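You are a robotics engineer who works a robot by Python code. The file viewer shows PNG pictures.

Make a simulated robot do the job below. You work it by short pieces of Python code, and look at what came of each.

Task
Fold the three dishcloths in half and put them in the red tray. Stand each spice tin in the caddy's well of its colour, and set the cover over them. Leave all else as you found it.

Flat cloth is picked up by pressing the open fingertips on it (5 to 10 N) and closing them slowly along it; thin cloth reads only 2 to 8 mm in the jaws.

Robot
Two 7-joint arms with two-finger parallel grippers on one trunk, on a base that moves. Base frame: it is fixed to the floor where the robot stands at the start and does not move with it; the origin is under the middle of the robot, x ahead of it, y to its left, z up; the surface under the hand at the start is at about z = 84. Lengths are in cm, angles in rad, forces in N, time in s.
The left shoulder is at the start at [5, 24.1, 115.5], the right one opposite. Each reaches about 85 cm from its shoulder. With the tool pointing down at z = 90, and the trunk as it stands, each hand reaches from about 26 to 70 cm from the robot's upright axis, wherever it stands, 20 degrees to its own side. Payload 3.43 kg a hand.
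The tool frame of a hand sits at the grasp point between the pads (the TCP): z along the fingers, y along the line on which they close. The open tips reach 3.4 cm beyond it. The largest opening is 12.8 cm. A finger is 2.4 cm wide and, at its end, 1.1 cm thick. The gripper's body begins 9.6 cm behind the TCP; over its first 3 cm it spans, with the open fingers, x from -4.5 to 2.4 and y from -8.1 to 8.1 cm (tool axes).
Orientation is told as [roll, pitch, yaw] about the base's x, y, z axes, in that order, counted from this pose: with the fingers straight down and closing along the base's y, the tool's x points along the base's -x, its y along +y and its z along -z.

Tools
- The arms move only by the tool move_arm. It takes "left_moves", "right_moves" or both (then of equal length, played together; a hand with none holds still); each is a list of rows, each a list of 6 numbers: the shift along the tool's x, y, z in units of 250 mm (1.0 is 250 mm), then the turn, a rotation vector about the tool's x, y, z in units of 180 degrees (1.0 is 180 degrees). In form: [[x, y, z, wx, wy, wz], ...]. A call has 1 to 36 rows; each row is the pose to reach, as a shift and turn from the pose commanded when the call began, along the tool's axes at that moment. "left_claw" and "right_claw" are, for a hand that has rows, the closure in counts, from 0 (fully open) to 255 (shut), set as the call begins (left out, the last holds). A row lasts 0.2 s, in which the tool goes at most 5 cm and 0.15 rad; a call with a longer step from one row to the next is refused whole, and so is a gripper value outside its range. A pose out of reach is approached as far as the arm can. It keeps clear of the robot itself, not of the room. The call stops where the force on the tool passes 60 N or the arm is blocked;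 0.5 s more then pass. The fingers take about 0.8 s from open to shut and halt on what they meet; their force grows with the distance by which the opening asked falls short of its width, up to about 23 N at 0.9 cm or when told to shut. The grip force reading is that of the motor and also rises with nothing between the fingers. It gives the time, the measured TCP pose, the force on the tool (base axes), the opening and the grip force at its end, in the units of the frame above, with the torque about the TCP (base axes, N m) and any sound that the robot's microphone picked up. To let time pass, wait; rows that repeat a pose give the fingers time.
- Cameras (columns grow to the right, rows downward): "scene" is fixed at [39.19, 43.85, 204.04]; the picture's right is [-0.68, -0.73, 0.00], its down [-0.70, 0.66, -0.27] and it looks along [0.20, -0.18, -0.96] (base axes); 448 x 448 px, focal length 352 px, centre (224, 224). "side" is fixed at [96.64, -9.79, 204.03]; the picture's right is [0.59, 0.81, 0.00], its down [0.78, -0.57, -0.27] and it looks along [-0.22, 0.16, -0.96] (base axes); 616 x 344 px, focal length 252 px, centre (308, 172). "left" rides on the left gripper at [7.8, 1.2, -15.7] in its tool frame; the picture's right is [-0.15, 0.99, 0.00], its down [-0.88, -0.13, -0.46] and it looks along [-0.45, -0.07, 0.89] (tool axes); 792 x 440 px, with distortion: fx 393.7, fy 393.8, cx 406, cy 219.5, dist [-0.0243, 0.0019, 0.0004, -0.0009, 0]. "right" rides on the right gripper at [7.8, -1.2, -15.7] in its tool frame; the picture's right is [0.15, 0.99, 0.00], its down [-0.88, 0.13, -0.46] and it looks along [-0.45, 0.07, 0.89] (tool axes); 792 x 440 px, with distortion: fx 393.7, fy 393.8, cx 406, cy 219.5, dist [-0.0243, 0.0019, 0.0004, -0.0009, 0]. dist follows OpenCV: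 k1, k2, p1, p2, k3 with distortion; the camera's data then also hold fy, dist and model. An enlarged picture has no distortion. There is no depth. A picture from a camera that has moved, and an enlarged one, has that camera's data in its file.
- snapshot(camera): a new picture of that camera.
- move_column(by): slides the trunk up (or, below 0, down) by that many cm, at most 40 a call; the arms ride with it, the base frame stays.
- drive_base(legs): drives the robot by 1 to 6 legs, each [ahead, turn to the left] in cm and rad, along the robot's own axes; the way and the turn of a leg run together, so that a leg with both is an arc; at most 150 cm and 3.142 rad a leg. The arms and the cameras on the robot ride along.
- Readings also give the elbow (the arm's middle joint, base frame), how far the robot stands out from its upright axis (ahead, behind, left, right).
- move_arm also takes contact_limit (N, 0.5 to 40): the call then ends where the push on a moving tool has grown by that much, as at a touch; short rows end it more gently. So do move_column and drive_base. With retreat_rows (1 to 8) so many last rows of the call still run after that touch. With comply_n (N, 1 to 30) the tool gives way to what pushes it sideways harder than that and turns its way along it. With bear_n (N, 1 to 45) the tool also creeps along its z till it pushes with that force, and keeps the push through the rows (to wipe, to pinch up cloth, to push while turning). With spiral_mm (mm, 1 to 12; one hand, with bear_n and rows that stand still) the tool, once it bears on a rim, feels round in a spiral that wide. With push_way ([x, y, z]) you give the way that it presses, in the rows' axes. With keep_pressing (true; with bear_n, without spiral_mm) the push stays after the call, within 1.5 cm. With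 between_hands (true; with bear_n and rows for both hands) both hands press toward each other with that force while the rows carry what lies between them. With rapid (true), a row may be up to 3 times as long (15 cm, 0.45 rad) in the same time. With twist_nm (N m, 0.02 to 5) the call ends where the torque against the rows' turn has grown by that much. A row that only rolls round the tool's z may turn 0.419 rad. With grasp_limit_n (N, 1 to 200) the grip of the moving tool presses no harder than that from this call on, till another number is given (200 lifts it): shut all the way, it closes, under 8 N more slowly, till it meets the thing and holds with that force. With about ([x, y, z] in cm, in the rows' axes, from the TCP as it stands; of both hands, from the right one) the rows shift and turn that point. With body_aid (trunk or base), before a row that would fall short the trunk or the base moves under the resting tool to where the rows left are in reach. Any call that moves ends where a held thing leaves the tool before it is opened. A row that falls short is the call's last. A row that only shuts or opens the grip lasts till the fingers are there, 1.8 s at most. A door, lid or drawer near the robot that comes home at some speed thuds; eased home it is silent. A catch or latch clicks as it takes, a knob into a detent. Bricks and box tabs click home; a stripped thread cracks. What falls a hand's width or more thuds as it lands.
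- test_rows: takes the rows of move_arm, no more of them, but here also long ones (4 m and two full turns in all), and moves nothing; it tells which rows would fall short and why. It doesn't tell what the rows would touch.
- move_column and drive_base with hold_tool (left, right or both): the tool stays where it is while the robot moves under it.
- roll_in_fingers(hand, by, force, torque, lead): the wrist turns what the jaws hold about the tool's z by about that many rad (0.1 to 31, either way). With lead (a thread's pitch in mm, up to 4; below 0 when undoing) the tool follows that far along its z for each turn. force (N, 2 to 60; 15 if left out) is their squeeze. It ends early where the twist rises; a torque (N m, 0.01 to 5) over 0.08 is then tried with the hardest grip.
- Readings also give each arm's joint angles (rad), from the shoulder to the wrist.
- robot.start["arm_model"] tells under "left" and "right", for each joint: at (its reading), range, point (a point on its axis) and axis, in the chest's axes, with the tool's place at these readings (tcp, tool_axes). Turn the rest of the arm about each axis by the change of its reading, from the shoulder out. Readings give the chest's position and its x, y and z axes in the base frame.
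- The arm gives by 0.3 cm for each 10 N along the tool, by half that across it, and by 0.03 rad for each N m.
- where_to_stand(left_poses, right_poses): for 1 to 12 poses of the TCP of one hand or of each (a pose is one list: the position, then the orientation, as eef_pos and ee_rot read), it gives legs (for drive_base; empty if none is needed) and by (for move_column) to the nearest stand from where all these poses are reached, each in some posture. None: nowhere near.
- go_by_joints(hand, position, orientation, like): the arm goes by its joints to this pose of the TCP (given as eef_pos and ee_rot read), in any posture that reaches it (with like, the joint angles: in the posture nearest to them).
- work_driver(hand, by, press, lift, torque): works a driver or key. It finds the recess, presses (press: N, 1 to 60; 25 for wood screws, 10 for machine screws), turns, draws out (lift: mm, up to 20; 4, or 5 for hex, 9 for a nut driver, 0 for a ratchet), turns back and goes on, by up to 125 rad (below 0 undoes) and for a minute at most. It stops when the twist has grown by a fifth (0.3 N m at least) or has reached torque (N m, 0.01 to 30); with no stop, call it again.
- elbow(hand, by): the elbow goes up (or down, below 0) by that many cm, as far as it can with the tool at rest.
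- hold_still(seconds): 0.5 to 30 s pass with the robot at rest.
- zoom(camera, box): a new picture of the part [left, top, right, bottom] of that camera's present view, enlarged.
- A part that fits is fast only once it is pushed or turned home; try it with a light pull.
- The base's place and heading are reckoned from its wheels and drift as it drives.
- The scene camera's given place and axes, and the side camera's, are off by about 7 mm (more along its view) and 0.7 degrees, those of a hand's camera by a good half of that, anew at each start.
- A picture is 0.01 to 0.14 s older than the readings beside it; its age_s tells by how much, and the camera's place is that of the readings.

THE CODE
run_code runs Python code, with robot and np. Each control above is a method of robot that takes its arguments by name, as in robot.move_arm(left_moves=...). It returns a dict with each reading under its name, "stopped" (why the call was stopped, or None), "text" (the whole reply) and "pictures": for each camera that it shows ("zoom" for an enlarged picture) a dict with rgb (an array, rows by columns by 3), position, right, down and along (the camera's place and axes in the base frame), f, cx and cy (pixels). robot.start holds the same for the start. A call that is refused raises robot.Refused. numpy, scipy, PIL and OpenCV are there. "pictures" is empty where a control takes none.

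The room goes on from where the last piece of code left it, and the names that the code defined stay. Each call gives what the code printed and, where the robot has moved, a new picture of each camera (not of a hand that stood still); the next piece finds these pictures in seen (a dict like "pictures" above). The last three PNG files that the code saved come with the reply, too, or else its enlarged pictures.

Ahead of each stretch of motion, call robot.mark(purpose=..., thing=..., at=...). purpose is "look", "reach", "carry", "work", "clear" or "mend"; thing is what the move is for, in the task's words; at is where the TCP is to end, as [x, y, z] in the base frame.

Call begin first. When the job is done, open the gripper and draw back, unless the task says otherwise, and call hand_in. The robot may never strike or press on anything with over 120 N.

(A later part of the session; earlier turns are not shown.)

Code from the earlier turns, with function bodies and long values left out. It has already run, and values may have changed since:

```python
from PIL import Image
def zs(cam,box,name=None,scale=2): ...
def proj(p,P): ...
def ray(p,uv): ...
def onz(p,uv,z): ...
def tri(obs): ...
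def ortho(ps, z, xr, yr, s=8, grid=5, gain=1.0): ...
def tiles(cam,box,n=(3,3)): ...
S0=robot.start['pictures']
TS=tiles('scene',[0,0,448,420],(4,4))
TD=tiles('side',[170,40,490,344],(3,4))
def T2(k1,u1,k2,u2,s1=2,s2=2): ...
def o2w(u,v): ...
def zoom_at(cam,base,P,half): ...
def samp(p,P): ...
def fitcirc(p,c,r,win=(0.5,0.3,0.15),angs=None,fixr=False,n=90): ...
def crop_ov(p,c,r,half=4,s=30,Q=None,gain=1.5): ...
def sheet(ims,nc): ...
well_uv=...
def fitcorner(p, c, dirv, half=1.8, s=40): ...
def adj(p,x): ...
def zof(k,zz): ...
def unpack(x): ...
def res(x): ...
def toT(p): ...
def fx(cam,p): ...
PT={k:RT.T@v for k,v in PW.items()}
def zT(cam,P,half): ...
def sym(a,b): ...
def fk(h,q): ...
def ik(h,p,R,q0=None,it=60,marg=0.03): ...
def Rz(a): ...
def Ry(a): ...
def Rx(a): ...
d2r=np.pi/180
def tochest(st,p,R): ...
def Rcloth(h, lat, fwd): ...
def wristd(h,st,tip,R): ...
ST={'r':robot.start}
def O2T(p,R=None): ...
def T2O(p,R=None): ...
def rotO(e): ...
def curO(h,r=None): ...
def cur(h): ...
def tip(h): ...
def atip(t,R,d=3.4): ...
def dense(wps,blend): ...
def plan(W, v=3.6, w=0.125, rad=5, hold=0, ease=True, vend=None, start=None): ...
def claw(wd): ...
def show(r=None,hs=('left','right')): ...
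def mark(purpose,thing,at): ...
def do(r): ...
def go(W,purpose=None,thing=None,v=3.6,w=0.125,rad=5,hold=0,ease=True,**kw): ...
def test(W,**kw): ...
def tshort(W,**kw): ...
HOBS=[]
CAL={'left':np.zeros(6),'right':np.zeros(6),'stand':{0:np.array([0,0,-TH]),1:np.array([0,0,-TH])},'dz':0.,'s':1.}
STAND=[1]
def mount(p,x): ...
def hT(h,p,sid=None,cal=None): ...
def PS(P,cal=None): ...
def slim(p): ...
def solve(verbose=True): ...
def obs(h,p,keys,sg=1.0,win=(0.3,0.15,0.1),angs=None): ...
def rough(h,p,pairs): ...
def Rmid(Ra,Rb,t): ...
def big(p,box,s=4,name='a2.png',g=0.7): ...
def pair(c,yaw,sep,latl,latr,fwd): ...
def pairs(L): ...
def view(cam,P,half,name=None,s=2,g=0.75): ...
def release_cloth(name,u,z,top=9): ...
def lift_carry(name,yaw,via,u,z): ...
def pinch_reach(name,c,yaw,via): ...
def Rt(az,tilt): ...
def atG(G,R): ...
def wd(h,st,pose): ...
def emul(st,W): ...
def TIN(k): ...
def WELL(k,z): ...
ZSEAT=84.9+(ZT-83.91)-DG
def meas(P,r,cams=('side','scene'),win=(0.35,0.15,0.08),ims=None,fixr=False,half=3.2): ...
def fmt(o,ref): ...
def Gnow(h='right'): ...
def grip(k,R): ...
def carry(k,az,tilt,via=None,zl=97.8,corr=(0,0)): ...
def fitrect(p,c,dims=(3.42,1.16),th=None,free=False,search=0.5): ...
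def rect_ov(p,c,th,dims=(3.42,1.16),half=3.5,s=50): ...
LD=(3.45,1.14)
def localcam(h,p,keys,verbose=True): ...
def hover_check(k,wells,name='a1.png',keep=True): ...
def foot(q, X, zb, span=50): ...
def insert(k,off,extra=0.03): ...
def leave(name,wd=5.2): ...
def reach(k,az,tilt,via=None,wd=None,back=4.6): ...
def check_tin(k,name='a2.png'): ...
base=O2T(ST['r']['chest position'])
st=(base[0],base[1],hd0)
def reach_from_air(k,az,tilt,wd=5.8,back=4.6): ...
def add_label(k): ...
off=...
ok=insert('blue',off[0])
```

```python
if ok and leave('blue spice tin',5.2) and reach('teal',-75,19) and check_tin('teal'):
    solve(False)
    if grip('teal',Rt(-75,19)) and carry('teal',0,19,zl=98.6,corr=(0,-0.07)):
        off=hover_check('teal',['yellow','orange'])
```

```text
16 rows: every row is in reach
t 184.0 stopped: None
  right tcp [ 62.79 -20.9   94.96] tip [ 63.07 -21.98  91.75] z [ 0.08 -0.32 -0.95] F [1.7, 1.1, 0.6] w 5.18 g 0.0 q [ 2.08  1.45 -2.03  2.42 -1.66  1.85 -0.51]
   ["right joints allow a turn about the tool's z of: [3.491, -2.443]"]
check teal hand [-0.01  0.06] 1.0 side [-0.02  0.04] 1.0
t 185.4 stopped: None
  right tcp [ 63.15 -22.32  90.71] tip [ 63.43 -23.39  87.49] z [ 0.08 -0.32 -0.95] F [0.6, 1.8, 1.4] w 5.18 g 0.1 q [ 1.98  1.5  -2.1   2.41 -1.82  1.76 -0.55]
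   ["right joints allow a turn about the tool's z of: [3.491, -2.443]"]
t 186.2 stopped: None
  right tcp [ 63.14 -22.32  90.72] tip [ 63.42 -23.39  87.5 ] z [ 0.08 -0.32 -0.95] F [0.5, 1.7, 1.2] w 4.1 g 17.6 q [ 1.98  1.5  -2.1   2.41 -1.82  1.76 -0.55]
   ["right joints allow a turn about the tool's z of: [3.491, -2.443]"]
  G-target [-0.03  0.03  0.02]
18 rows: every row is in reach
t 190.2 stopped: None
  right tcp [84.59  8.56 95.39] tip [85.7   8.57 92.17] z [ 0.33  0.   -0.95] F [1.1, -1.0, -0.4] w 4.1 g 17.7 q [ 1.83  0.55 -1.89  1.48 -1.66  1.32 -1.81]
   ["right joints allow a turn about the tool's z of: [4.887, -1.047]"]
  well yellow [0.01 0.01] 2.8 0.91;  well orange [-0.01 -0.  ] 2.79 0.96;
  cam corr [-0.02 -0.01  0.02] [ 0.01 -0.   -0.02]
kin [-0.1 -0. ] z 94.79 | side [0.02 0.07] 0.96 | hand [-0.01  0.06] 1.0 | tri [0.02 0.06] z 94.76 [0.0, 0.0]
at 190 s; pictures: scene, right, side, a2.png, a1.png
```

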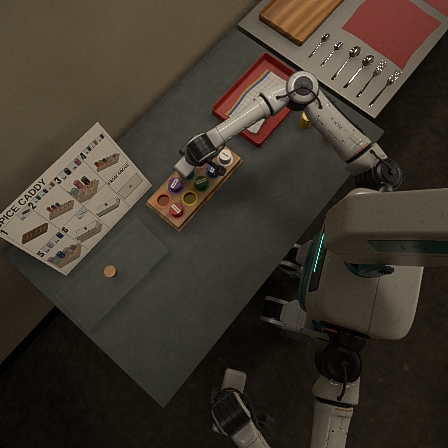

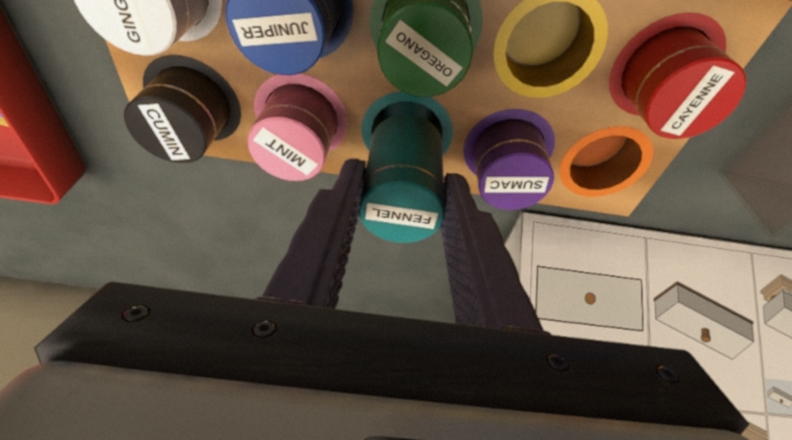

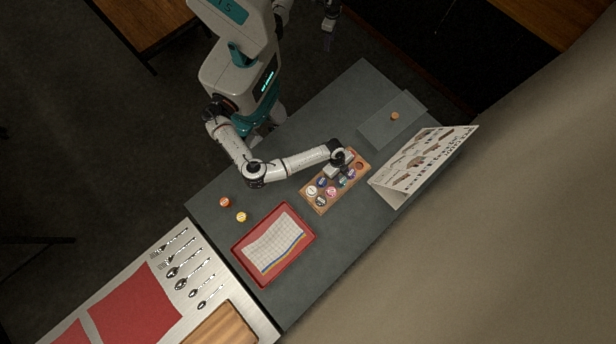

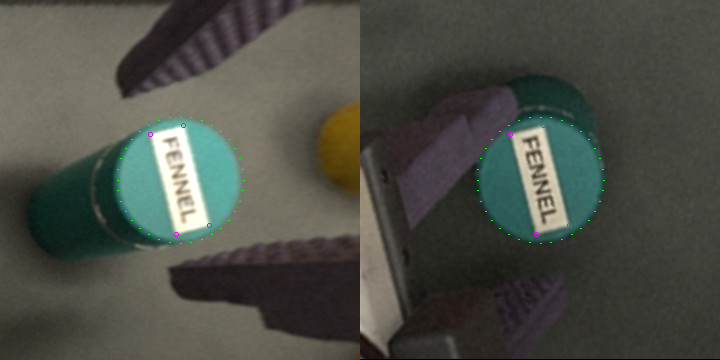

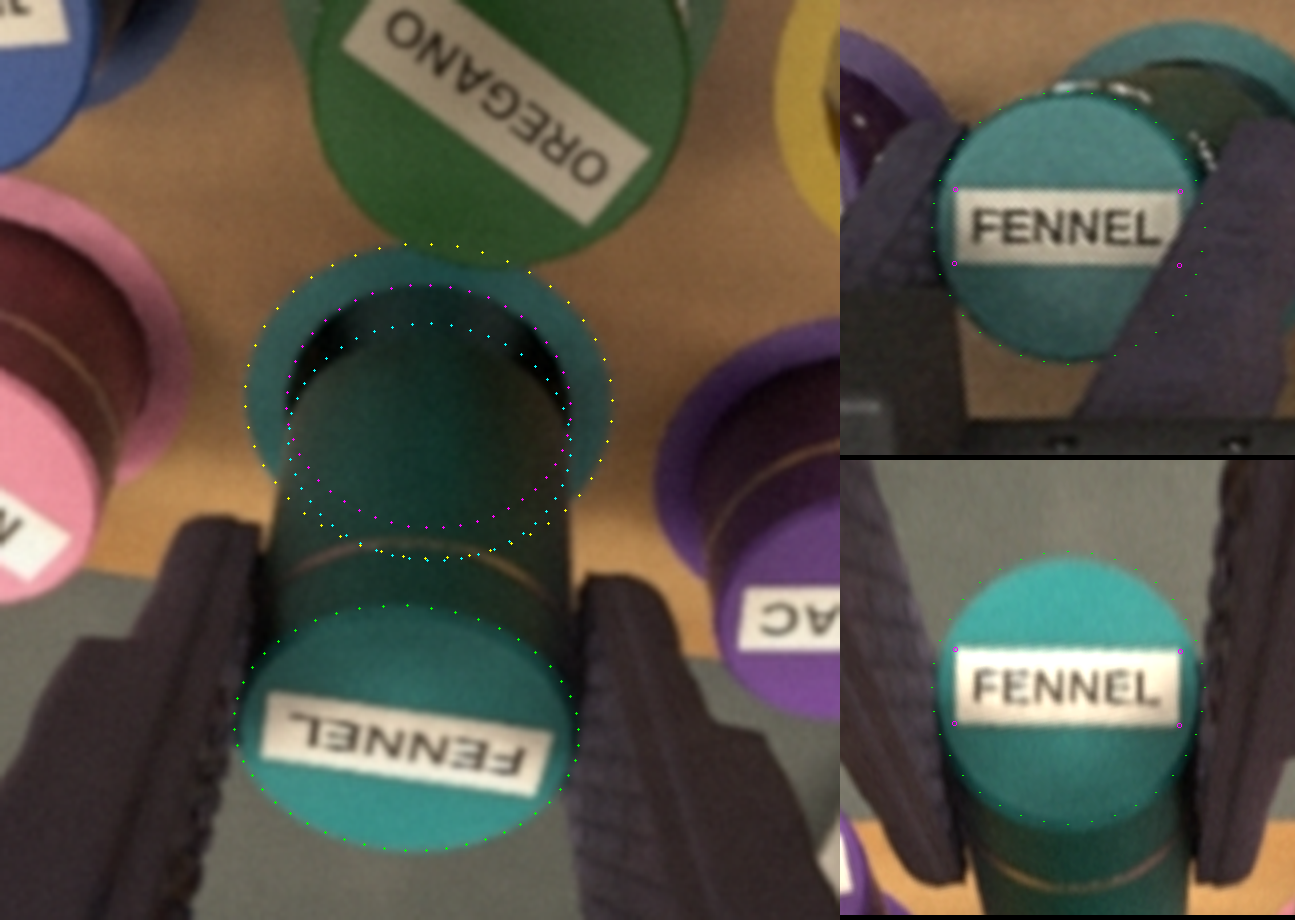

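```python
ok=insert('teal',off[0]); print(ok)
if ok and leave('teal spice tin',5.2) and reach('orange',-87,14) and check_tin('orange'):
    solve(False)
    if grip('orange',Rt(-87,14)) and carry('orange',3,14,zl=98.6,corr=(-0.05,-0.07)):
        off=hover_check('orange',['yellow'])
```

```text
t 192.4 stopped: None
  right tcp [84.55  8.48 91.73] tip [85.66  8.49 88.51] z [ 0.33  0.   -0.95] F [0.2, -0.1, 0.1] w 4.1 g 17.7 q [ 1.77  0.55 -1.92  1.48 -1.71  1.26 -1.78]
   ["right joints allow a turn about the tool's z of: [4.887, -1.222]"]
  went [-0.04 -0.08 -3.66] asked [-0.02 -0.06 -3.7 ]
True
18 rows: every row is in reach
t 197.3 stopped: None
  right tcp [ 55.69 -35.79  95.05] tip [ 55.74 -36.6   91.74] z [ 0.01 -0.24 -0.97] F [0.2, 1.4, 0.2] w 5.18 g 0.0 q [ 1.53  2.21 -1.44  2.45 -1.69  1.74 -1.  ]
   ["right joints allow a turn about the tool's z of: [4.014, -1.92]"]
check orange hand [ 0.01 -0.03] 1.0 side [ 0.16 -0.02] 0.76
t 198.6 stopped: None
  right tcp [ 55.66 -36.89  90.81] tip [ 55.7  -37.7   87.51] z [ 0.01 -0.24 -0.97] F [0.3, 0.2, 0.8] w 5.18 g 0.1 q [ 1.48  2.23 -1.6   2.43 -1.82  1.58 -1.02]
   ["right joints allow a turn about the tool's z of: [4.189, -1.92]"]
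t 199.5 stopped: None
  right tcp [ 55.69 -36.79  90.81] tip [ 55.75 -37.62  87.51] z [ 0.02 -0.24 -0.97] F [0.1, -0.7, 0.2] w 4.1 g 17.5 q [ 1.48  2.22 -1.6   2.44 -1.83  1.58 -1.  ]
   ["right joints allow a turn about the tool's z of: [4.189, -1.92]"]
  G-target [0.02 0.03 0.06]
24 rows: every row is in reach
t 204.8 stopped: None
  right tcp [84.77 21.32 95.12] tip [85.57 21.38 91.82] z [ 0.24  0.02 -0.97] F [0.0, 0.2, 1.0] w 4.1 g 18.3 q [ 1.6   0.11 -1.55  0.87 -1.78  1.5  -2.04]
   ["right joints allow a turn about the tool's z of: [5.061, -0.873]"]
  well yellow [-0.01  0.  ] 2.81 0.79;
  cam corr [ 0. -0.  0.] [-0.   -0.01  0.  ]
kin [-0.11 -0.01] z 94.46 | side [0.08 0.04] 1.0 | hand [-0.    0.07] 1.0 | tri [0.08 0.07] z 94.36 [0.0, 0.0]
at 205 s; pictures: scene, right, side, a2.png, a1.png
```

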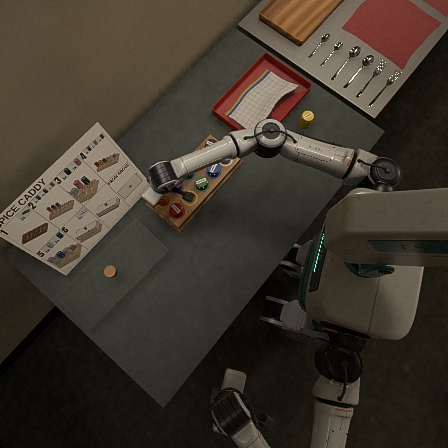

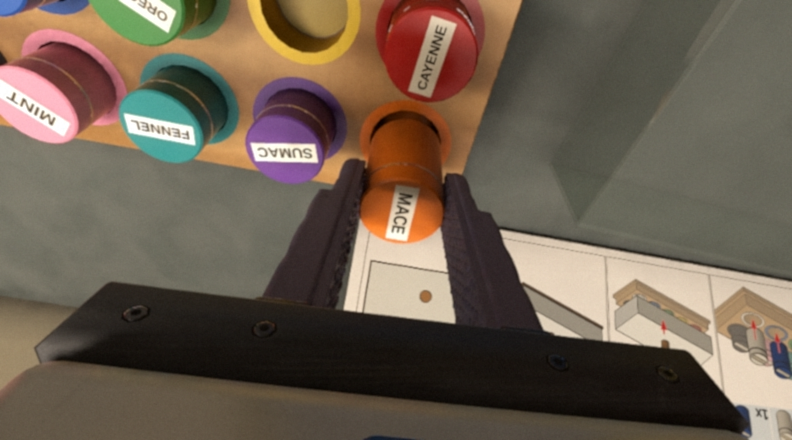

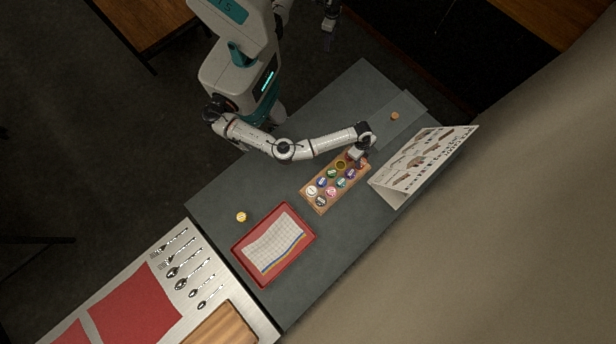

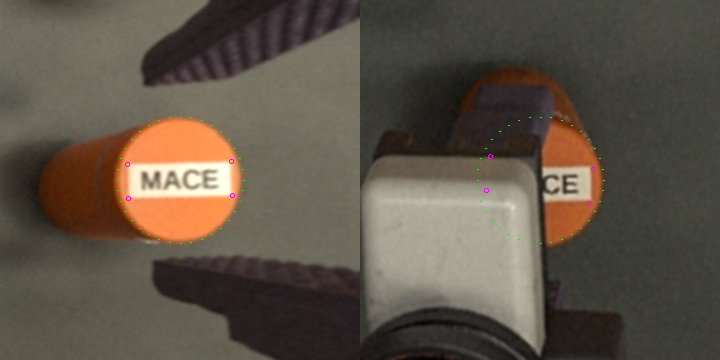

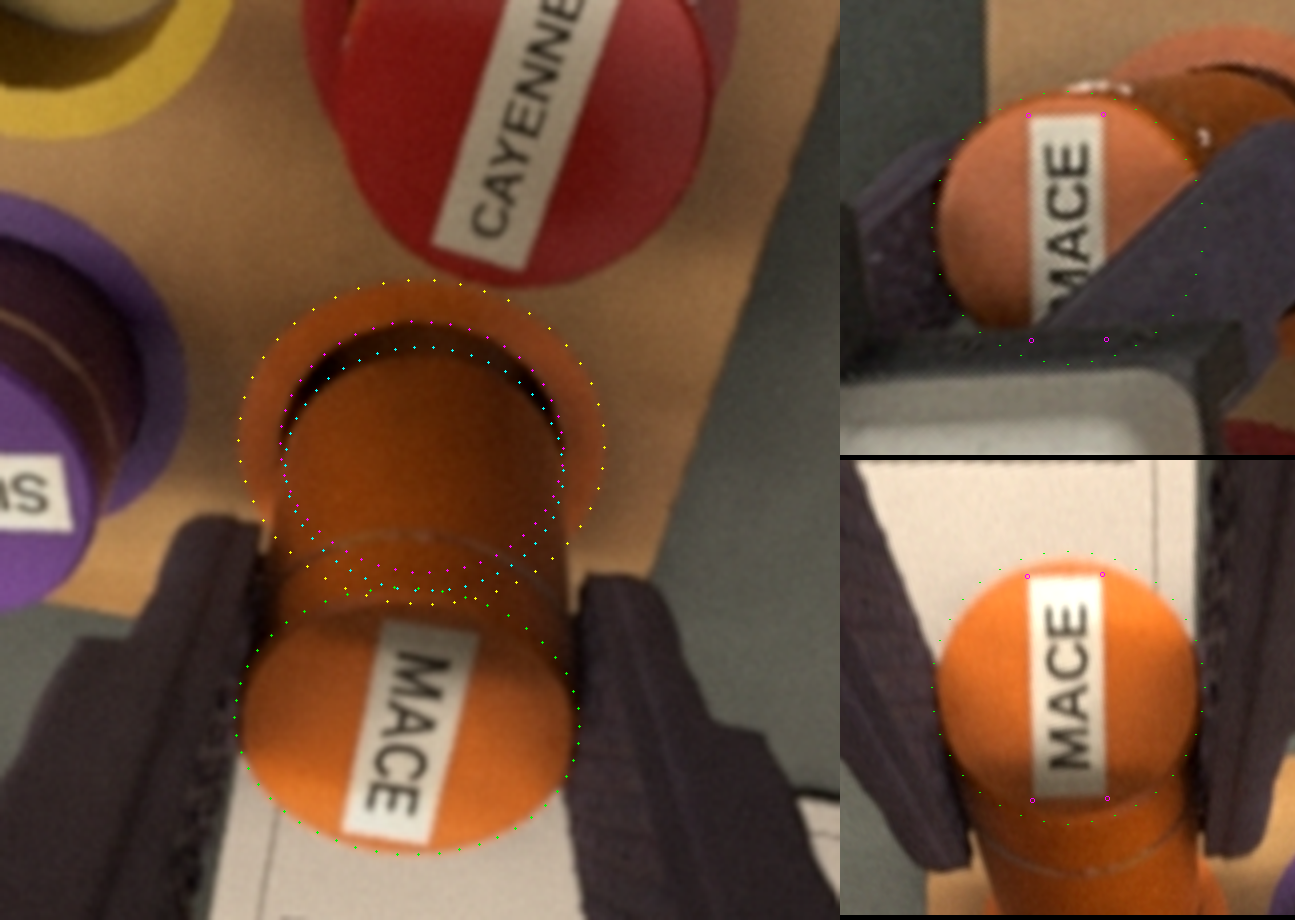

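```python
ok=insert('orange',off[0]+[-0.02,0,0.03]); print(ok)
if ok and leave('orange spice tin',5.2) and reach('yellow',-12,20) and check_tin('yellow'):
    solve(False)
    if grip('yellow',Rt(-12,20)) and carry('yellow',0,20,zl=98.6,corr=(-0.05,-0.1)):
        off=hover_check('yellow',[])
```

```text
t 206.9 stopped: None
  right tcp [84.77 21.17 91.86] tip [85.58 21.23 88.56] z [ 0.24  0.02 -0.97] F [-0.1, 0.9, -0.6] w 4.1 g 17.7 q [ 1.55  0.12 -1.57  0.89 -1.8   1.45 -2.02]
   ["right joints allow a turn about the tool's z of: [5.061, -0.873]"]
  went [ 0.   -0.15 -3.26] asked [-0.06 -0.07 -3.33]
True
20 rows: every row is in reach
t 211.9 stopped: None
  right tcp [ 64.07 -35.53  95.15] tip [ 65.22 -35.78  91.96] z [ 0.34 -0.07 -0.94] F [1.4, 0.7, 0.5] w 5.18 g 0.1 q [ 1.73  2.25 -1.58  2.36 -1.79  1.45 -2.45]
   ["right joints allow a turn about the tool's z of: [5.585, -0.524]"]
check yellow hand [-0.04 -0.01] 1.0 side [ 0.01 -0.  ] 1.0
t 213.2 stopped: None
  right tcp [ 65.58 -35.75  90.6 ] tip [ 66.72 -35.99  87.4 ] z [ 0.33 -0.07 -0.94] F [0.5, -0.2, 1.1] w 5.18 g 0.0 q [ 1.72  2.21 -1.76  2.3  -1.91  1.31 -2.41]
   ["right joints allow a turn about the tool's z of: [5.76, -0.524]"]
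t 214.2 stopped: None
  right tcp [ 65.58 -35.76  90.69] tip [ 66.71 -36.    87.49] z [ 0.33 -0.07 -0.94] F [0.4, -0.3, 1.4] w 4.07 g 18.0 q [ 1.72  2.21 -1.75  2.3  -1.91  1.32 -2.41]
   ["right joints allow a turn about the tool's z of: [5.76, -0.524]"]
  G-target [ 0.03  0.02 -0.  ]
21 rows: every row is in reach
t 218.8 stopped: None
  right tcp [78.22 14.9  95.04] tip [79.38 14.88 91.84] z [ 0.34 -0.   -0.94] F [-0.2, -0.7, 0.1] w 4.07 g 17.4 q [ 1.6   0.42 -1.55  1.55 -1.9   1.59 -1.62]
   ["right joints allow a turn about the tool's z of: [4.887, -1.396]"]

  cam corr [0. 0. 0.] [0. 0. 0.]
kin [-0.04 -0.08] z 94.45 | side [-0.05  0.3 ] 0.91 | hand [-0.05  0.  ] 1.0 | tri [-0.06  0.13] z 94.51 [0.13, 0.13]
at 219 s; pictures: scene, right, side, a2.png, a1.png
```

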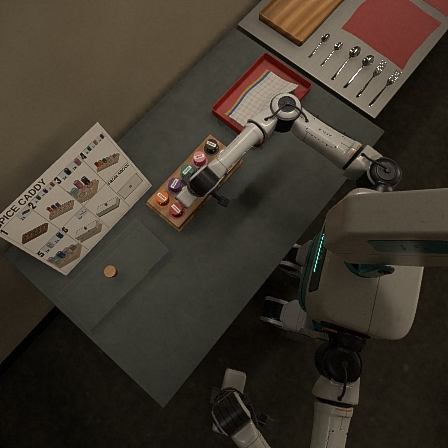

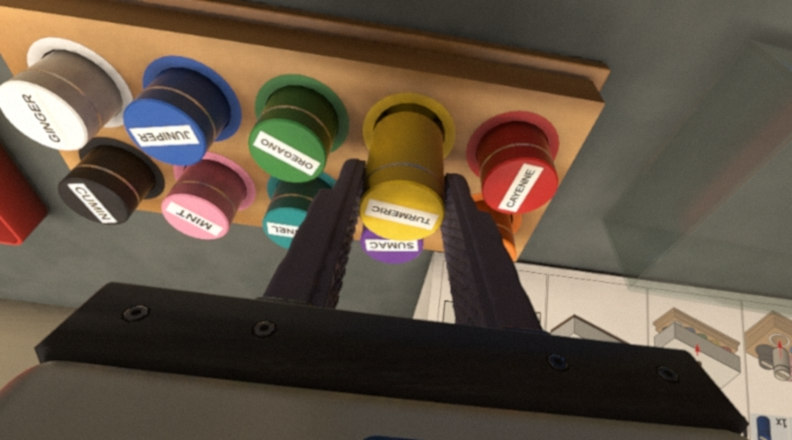

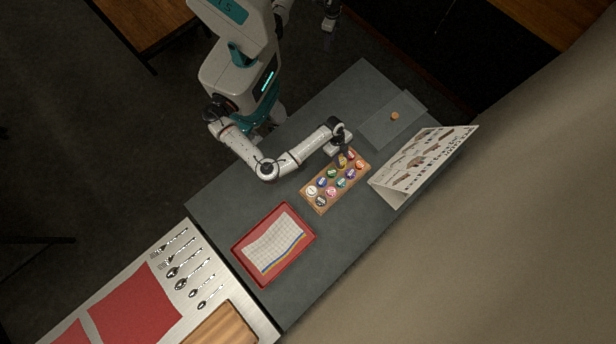

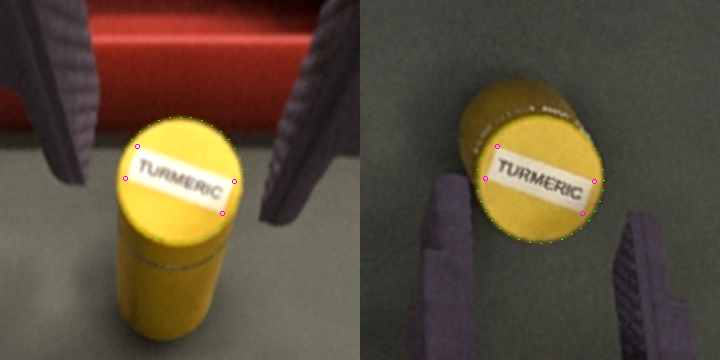

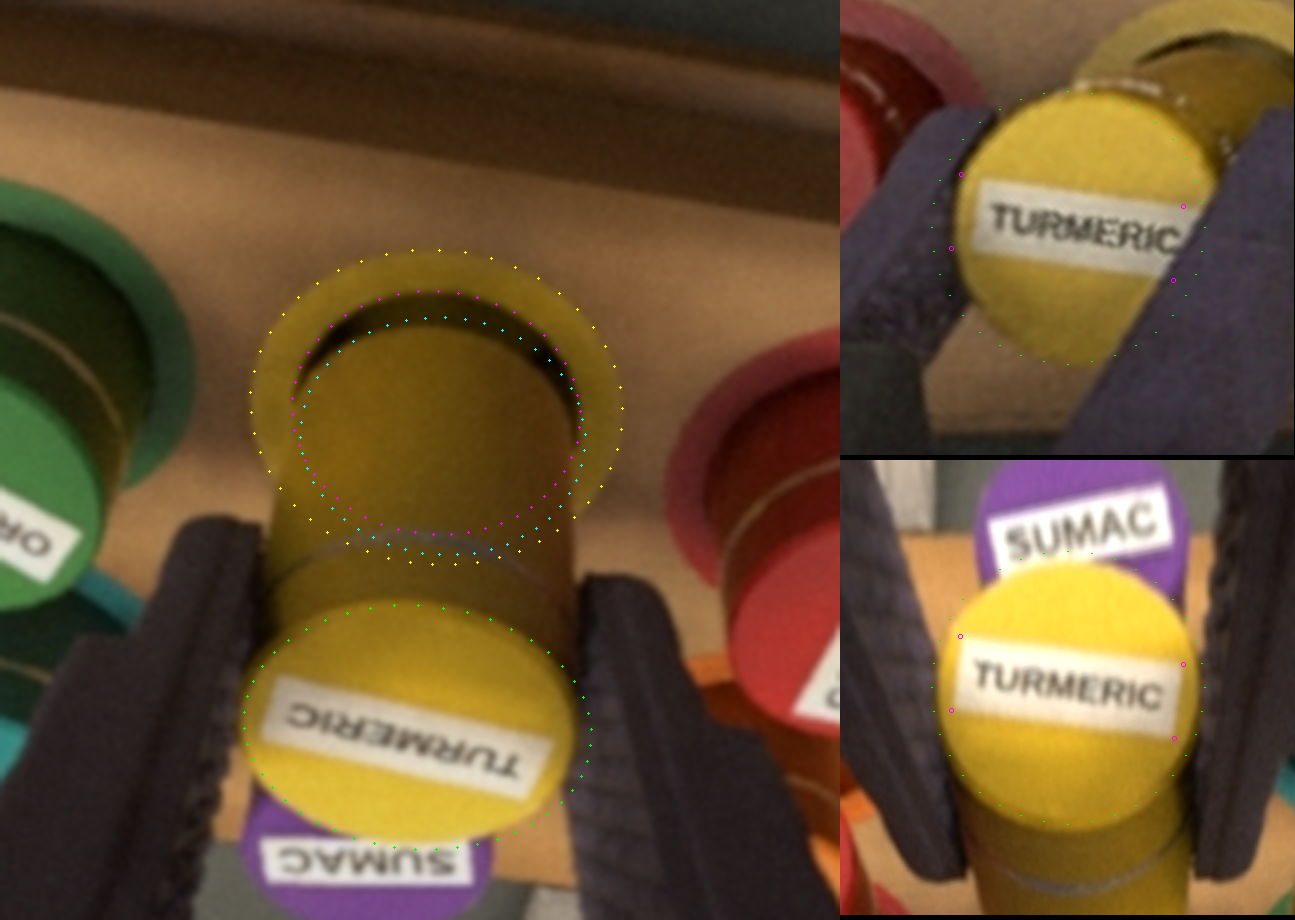

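```python
ok=insert('yellow',np.array([-0.05,0,94.45-PS(PT['well','yellow'])[2]])); print(ok)
def avg_zoom(cam,P,half,n=4):
    ps=[zT(cam,P,half) for _ in range(n)]; p=dict(ps[0]); p['rgb']=np.mean([q['rgb'] for q in ps],0).astype(np.uint8); return p
CV={}
for nm,P in (('L',(80,62,90)),('R',(79,39,90))):
    CV['scene',nm]=zT('scene',P,42); CV['side',nm]=zT('side',P,30)
def enh(im,lo=1,hi=97):
    a=np.array(im).astype(float); g=a.mean(-1); l,h=np.percentile(g,[lo,hi]); return Image.fromarray(np.clip((a-l)/(h-l)*255,0,255).astype(np.uint8))
a=enh(ortho([CV['scene','L'],CV['scene','R']],91.4,(69,91),(30,70),s=30,grid=0),3,90)
b=enh(ortho([CV['side','L'],CV['side','R']],91.4,(69,91),(30,70),s=30,grid=0),12,95)
sheet([a,b],1).save('a1.png')
a=ortho([fx('scene',q) for q in TS],87.68,(71,93),(-12,29),s=30,grid=0,gain=1.5); b=ortho([fx('side',q) for q in TD],87.68,(71,93),(-12,29),s=30,grid=0,gain=1.4)
sheet([a,b],1).save('a2.png')
```

```text
t 220.9 stopped: None
  right tcp [78.28 14.93 91.73] tip [79.44 14.92 88.53] z [ 0.34 -0.   -0.94] F [0.6, 0.3, 1.2] w 4.07 g 18.0 q [ 1.54  0.42 -1.58  1.55 -1.94  1.53 -1.61]
   ["right joints allow a turn about the tool's z of: [5.061, -1.396]"]
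  went [ 0.05  0.03 -3.31] asked [ 0.05 -0.   -3.39]
True
at 221 s; pictures: scene, right, side, a1.png, a2.png
```

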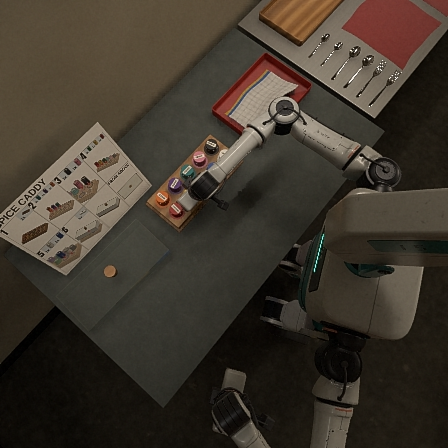

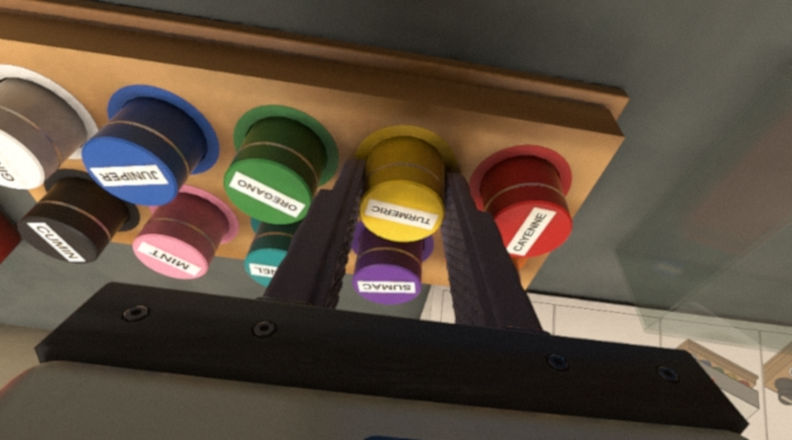

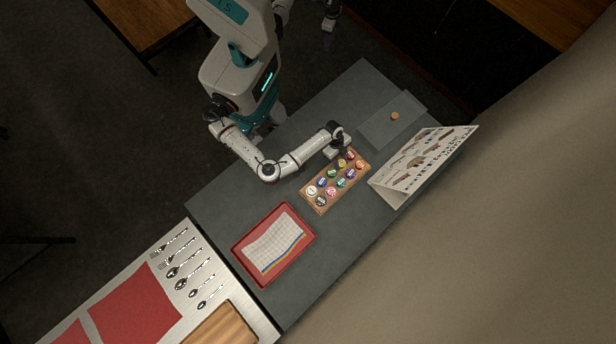

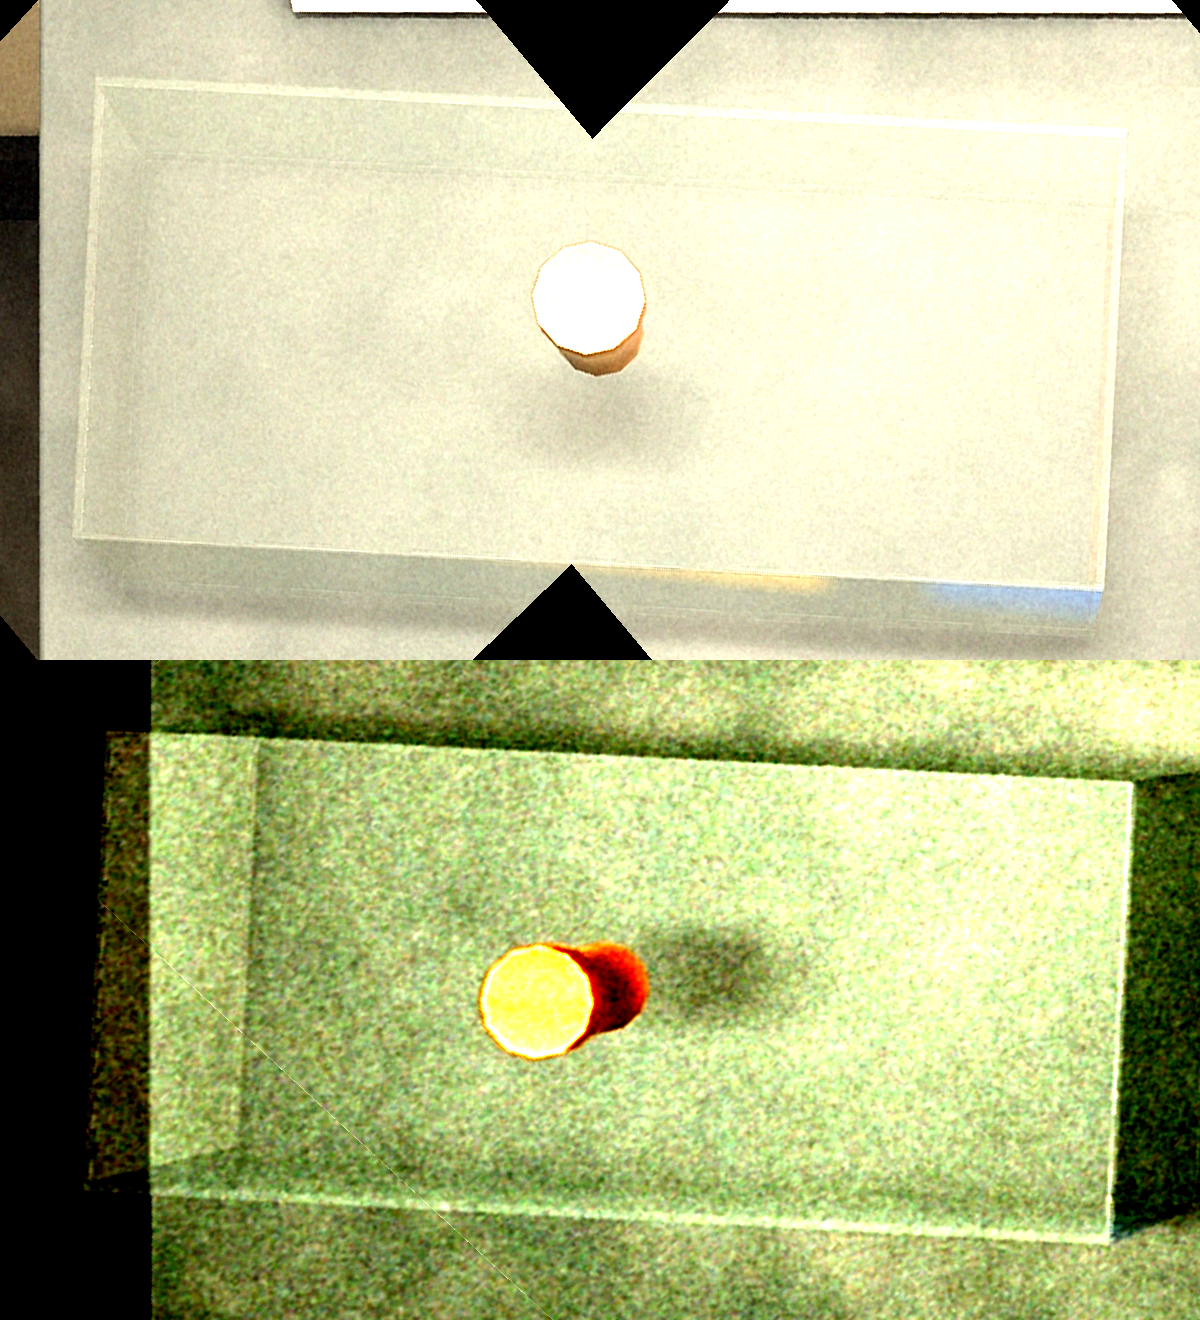

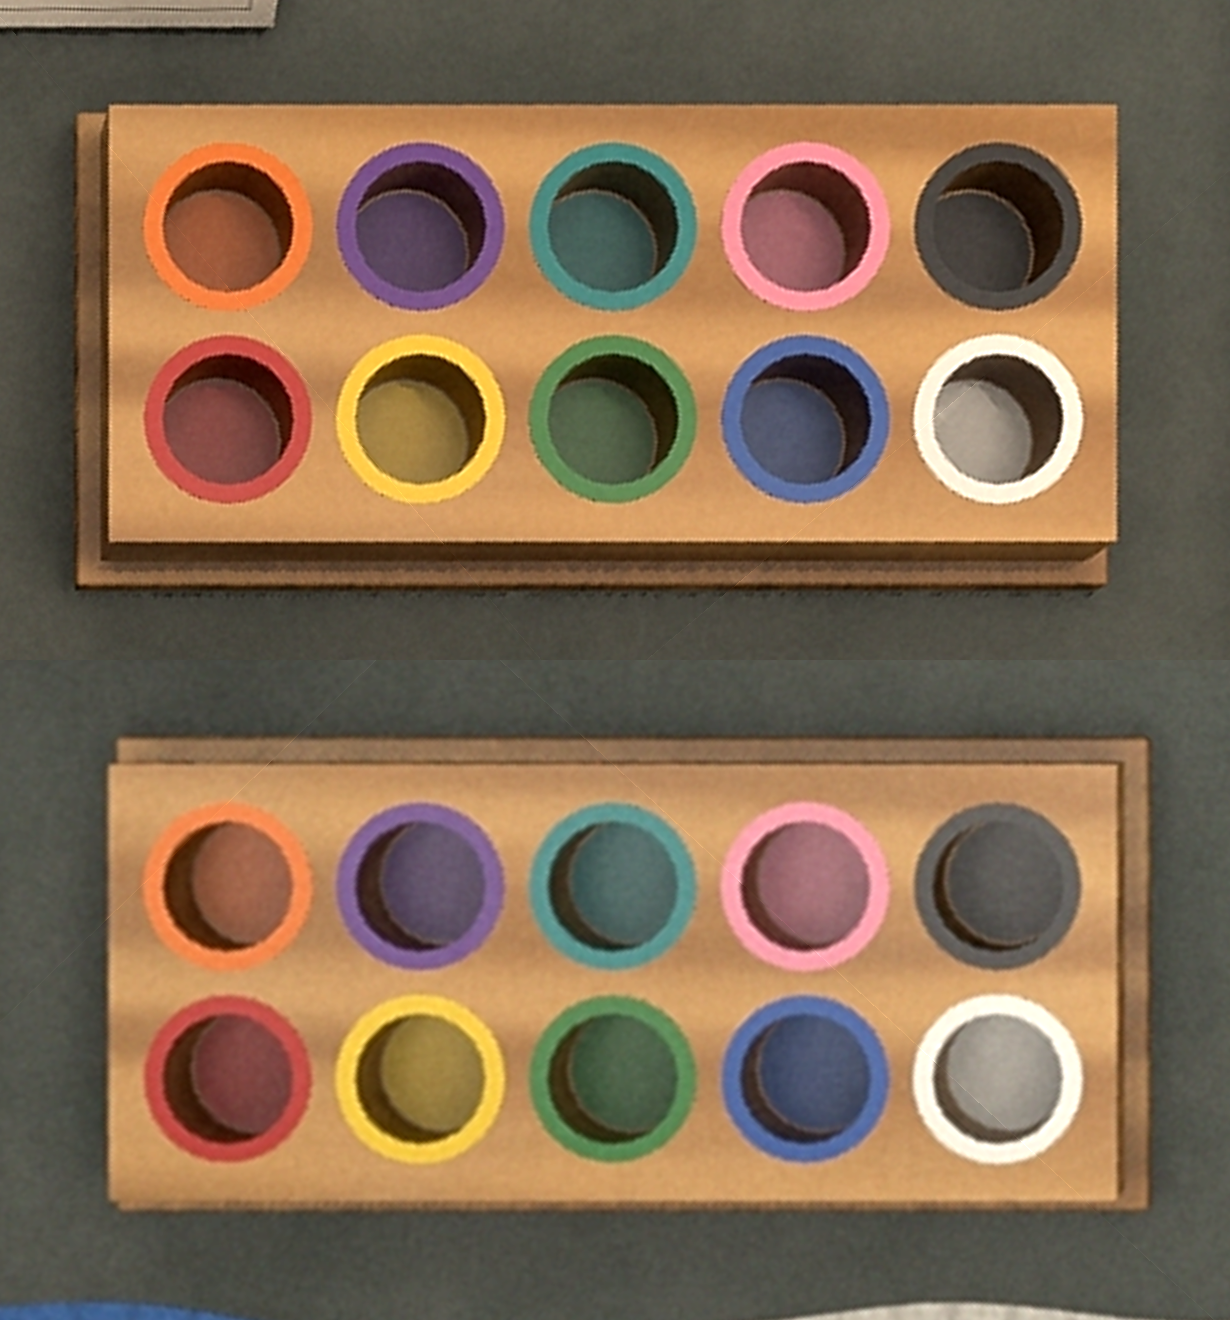

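```python
def fitknob(P):
    o=meas(np.array(P),1.83,win=(0.5,0.2,0.12),half=3)
    X,e=tri([(fx(cam,S0[cam]),proj(fx(cam,S0[cam]),o[cam][0])[0]) for cam in o]); return X,e,o
X,e,o=fitknob([80.0,50.3,94.4]); X,e,o=fitknob(X); print('knob top',X.round(2),e,{k:(round(v[1],2),round(v[2],2)) for k,v in o.items()}); KN=X
if leave('yellow spice tin',5.2):
    p,R=cur('right')
    go({'right':[(p+[-0.5,0,6.5],R),(np.array([68.,10,102]),Rt(24,22))]},'clear','yellow spice tin',v=[2.8,3.5],rad=2.5)
    Gk=np.r_[KN[:2],KN[2]-1.6]; Gc=np.array([82.23,8.57,Gk[2]+1.4])
    for hd,t in ((22.6,24),(0,10),(-7,5),(-8,0)):
        s_=(base[0],base[1],hd*d2r)
        W=emul(s_,{'left':[atG(Gk+[0,0,8],Rt(-2.8,t)),atG(Gk,Rt(-2.8,t)),atG(Gk+[0,0,10],Rt(-2.8,t)),atG(Gc+[0,0,9],Rt(0,t)),atG(Gc,Rt(0,t))],'right':[atG([66,-20,102],Rt(0,20))]*5})
        print(hd,t,round(wd('left',s_,atG(Gk+[0,0,10],Rt(0,t))),1),round(wd('left',s_,atG(Gc+[0,0,9],Rt(0,t))),1),tshort(W,v=8,w=0.25,rad=0.5))
```

```text
knob top [80.02 50.05 94.54] [0.0, 0.0] {'side': (np.float64(1.78), np.float64(0.92)), 'scene': (np.float64(1.77), np.float64(0.92))}
t 223.7 stopped: None
  right tcp [ 67.94   9.89 101.97] tip [69.1  10.43 98.82] z [ 0.34  0.16 -0.93] F [1.2, 0.6, 0.4] w 5.18 g 0.0 q [ 1.7   0.68 -1.42  2.11 -1.75  1.64 -1.76]
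   ["right joints allow a turn about the tool's z of: [4.887, -1.222]"]
22.6 24 57.5 58.8 left hand would fall short: row 7, 8, 9, 14, 15, 16 (row 7: joint 7 at its end (1 is at the shoulder); short by 4.3 cm and 0.052 rad; no clear posture reaches the last pose from here; it does with the tool turned by [-0.244, -0.035, -0.105] rad about the base 
0 10 54.6 55.9 left hand would fall short: row 5 (row 5: joint 7 at its end (1 is at the shoulder); short by 0.5 cm and 0.0 rad; another posture of the arm reaches the last pose; with body_aid the robot looks for a place from which the rows are in reach)
-7 5 54.5 55.1 left hand would fall short: row 6 (row 6: joint 7 at its end (1 is at the shoulder); short by 3.5 cm and 0.0 rad; another posture of the arm reaches the last pose; with body_aid the robot looks for a place from which the rows are in reach)
-8 0 56.2 56.7 left hand would fall short: row 4, 5, 6, 7 (row 4: joint 7 at its end (1 is at the shoulder); short by 0.5 cm and 0.0 rad; another posture of the arm reaches the last pose; with body_aid the robot looks for a place from which the rows are in reach)
at 224 s; pictures: scene, right, side, 423_zoom.png, 424_zoom.png, 425_zoom.png
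```

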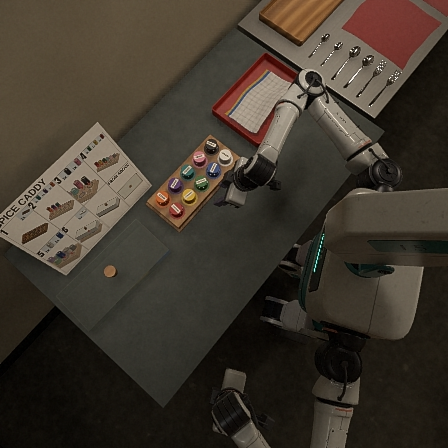

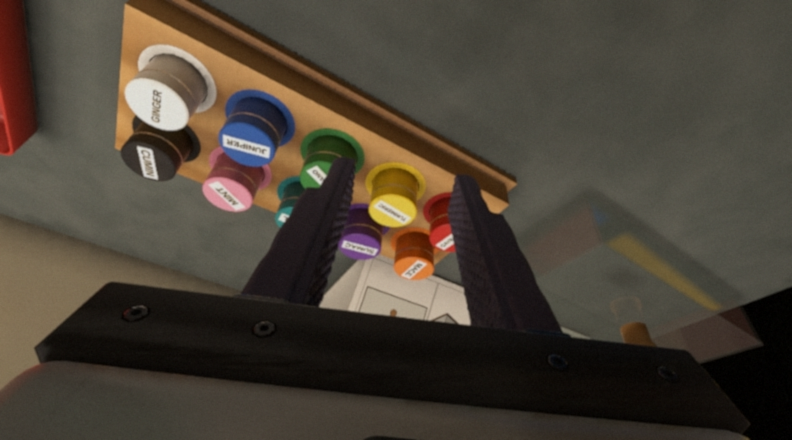

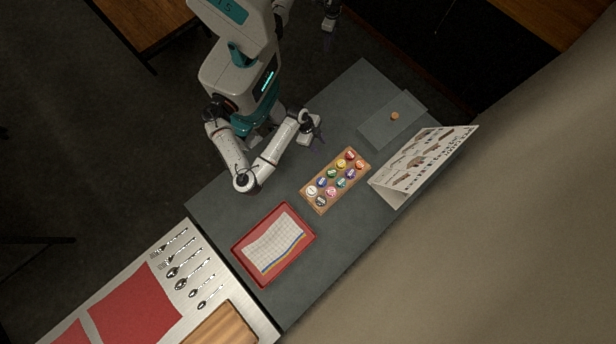

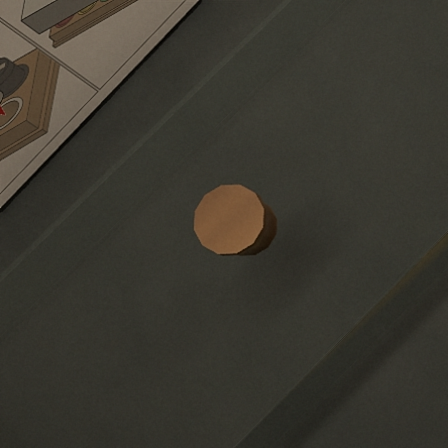

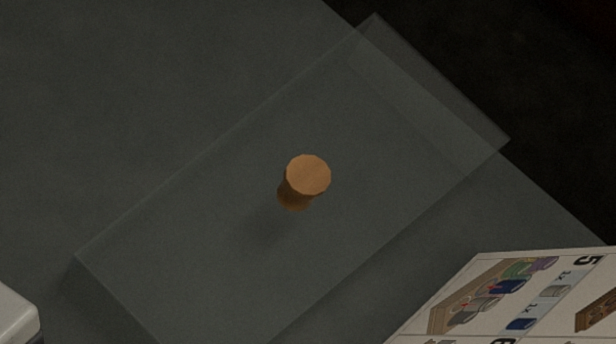

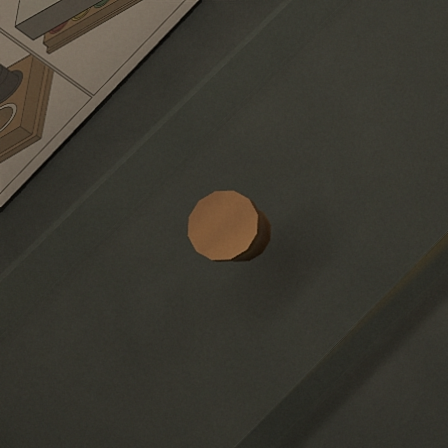

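```python
Gk=np.r_[KN[:2],92.8]; Gc=np.array([82.23,8.57,94.2])
s_=(base[0],base[1],-8*d2r)
W=emul(s_,{'left':[atG(Gk+[0,0,8],Rt(42.2,0)),atG(Gk,Rt(42.2,0)),atG(Gk+[0,0,9.5],Rt(42.2,0)),atG(Gc+[0,0,8],Rt(45,0)),atG(Gc,Rt(45,0))],'right':[atG([66,-16,102],Rt(-6,22))]*5})
t=tshort(W,v=8,w=0.25,rad=0.5); print(t)
if 'every row' in t:
    mark('reach','cover',(56,35,103))
    r=do(robot.drive_base(legs=[[0,-30.6*d2r]])); show(); print(r['robot x, y, heading'],r['chest position'])
    STAND[0]=4; CAL['stand'][4]=CAL['stand'][3].copy()
```

```text
every row is in reach
t 225.7 stopped: None
  left tcp [ 54.21  39.81 103.12] tip [54.21 39.82 99.72] z [ 0.  0. -1.] F [0.3, -0.4, 0.3] w 6.16 g 0.0 q [ 1.52  1.7  -1.08  2.3  -1.26  1.9  -2.44]
  right tcp [ 64.2  -14.38 101.94] tip [ 65.47 -14.52  98.79] z [ 0.37 -0.04 -0.93] F [0.8, 0.5, 0.4] w 5.18 g 0.2 q [ 1.7   0.68 -1.42  2.1  -1.75  1.64 -1.76]
[21.02, 7.19, -0.037] [21.15, 6.89, 115.53]
at 226 s; pictures: scene, right, left, side
```

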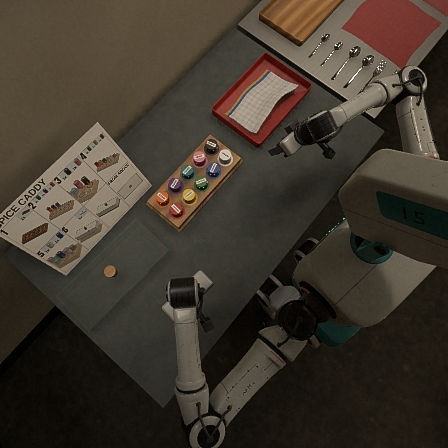

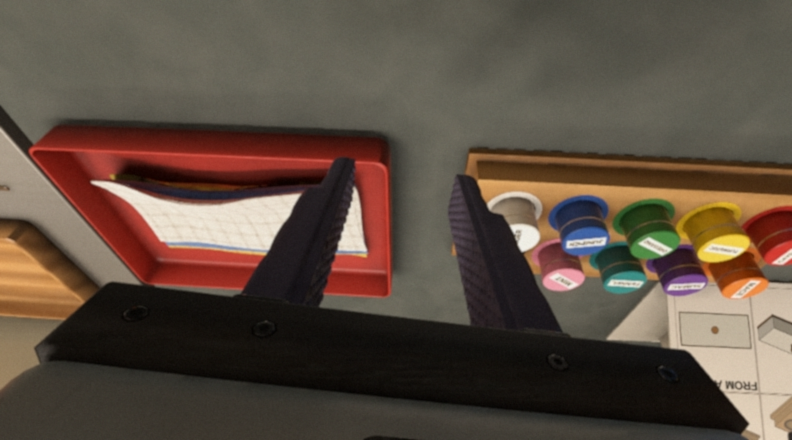

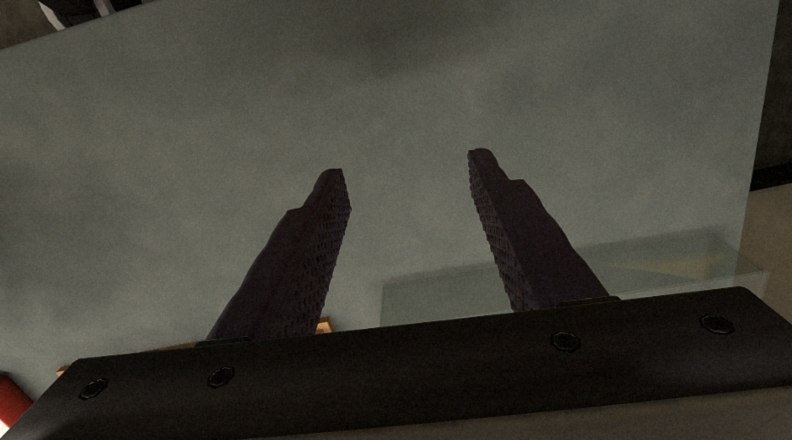

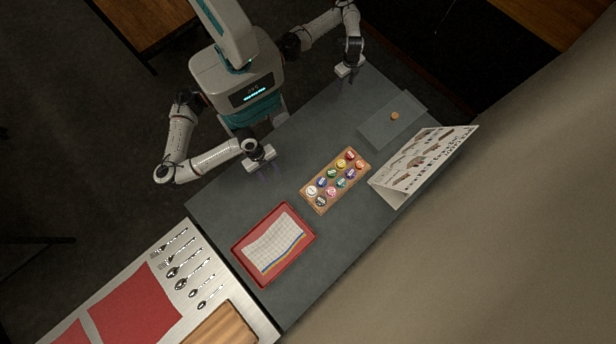

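```python
P13=dict(seen); SEAT={}
for k in well_uv:
    P=np.r_[PT['well',k][:2],91.1]; ob=[]
    for cam in ('side','scene'):
        p=zT(cam,P,37 if cam=='scene' else 28)
        c=fitcirc(p,P-[0,0,.13],2.1,win=(0.2,0.1))[0] if k=='white' else fitrect(p,P,LD,search=0.25)[0]
        ob.append((p,proj(p,c)[0]))
    X,e=tri(ob); SEAT[k]=X; print(k,(X-PT['well',k])[:2].round(2),round(X[2],2),e)
n0=len(HOBS); ph=P13['right']
for k,uv in (('blue',(585,242)),('green',(657,247)),('yellow',(720,251))): HOBS.append(('right',4,slim(ph),('lab',k),SEAT[k],np.array(uv,float),2.0))
solve(False); del HOBS[n0:]
q=hT('right',ph)
for k in ('blue','green','yellow','teal','pink'):
    a=fitrect(q,PS(SEAT[k]),LD,search=0.4); print(k,(a[0]-PS(SEAT[k]))[:2].round(2),a[3])
    if a[3]>0.85: HOBS.append(('right',4,slim(ph),('lab',k),SEAT[k],proj(q,a[0])[0],1.0))
solve()
X,e,o=fitknob(KN); print('knob',X.round(2)); KN=X; Gk=PS(np.r_[KN[:2],92.8]); RK=Rt(42.2,0)
W={'left':[atG(Gk+[-2,-1,9],RK),atG(Gk+[0,0,4.6],RK)]}
r=test(W,v=[4.2,2.2],rad=3)
if 'every row' in r['text']: go(W,'reach','cover',v=[4.2,2.2],rad=3,left_claw=claw(5.6))
```

```text
orange [ 0.04 -0.1 ] 91.06 [0.0, 0.0]
purple [-0.   -0.03] 91.08 [0.0, 0.0]
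teal [-0.01 -0.02] 91.06 [0.0, 0.0]
pink [ 0.09 -0.03] 91.07 [0.0, 0.0]
black [-0.02 -0.04] 91.06 [0.0, 0.0]
red [0.05 0.02] 91.08 [0.0, 0.0]
yellow [ 0.01 -0.03] 91.06 [0.0, 0.0]
green [ 0.01 -0.  ] 91.07 [0.01, 0.01]
blue [ 0.01 -0.06] 91.08 [0.0, 0.0]
white [ 0.03 -0.04] 90.96 [0.02, 0.02]
blue [-0.02  0.09] 1.0
green [-0.    0.17] 0.9074074074074074
yellow [-0.1   0.12] 0.7777777777777778
teal [-0.05  0.17] 0.8703703703703703
pink [0.13 0.29] 0.9074074074074074
left [-0.16  0.2   0.65] [-0.16 -0.02 -0.25] sd [0.06 0.05 0.05]
right [ 0.18  0.14 -0.61] [ 0.29 -0.   -0.33] sd [0.04 0.05 0.03]
dz 0.05 +- 0.04 s 0.9976 stand {2: ([0.24, 0.2], np.float64(-0.01)), 3: ([0.24, 0.15], np.float64(0.01)), 4: ([0.16, 0.21], np.float64(-0.08))} sd [0.116 0.858 0.011]
rms 0.37 worst [('left', 2, ('cor', 'w_fl'), [-1.5, -0.2]), ('left', 1, ('cor', 'b_nl'), [-0.8, -0.9]), ('right', 1, ('cor', 'b_nl'), [0.4, 1.0]), ('right', 2, ('tin', 'teal'), [-0.5, 0.9])]
knob [80.03 50.05 94.54]
11 rows: every row is in reach
t 228.4 stopped: None
  left tcp [80.02 49.96 99.57] tip [80.01 49.96 96.17] z [-0. -0. -1.] F [-1.5, -0.9, -0.2] w 5.54 g 0.0 q [ 1.51  1.07 -1.17  1.05 -1.77  1.85 -2.3 ]
   ["left joints allow a turn about the tool's z of: [0.698, -5.236]"]
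at 228 s; pictures: scene, left, side, 455_zoom.png, 456_zoom.png, 457_zoom.png
```

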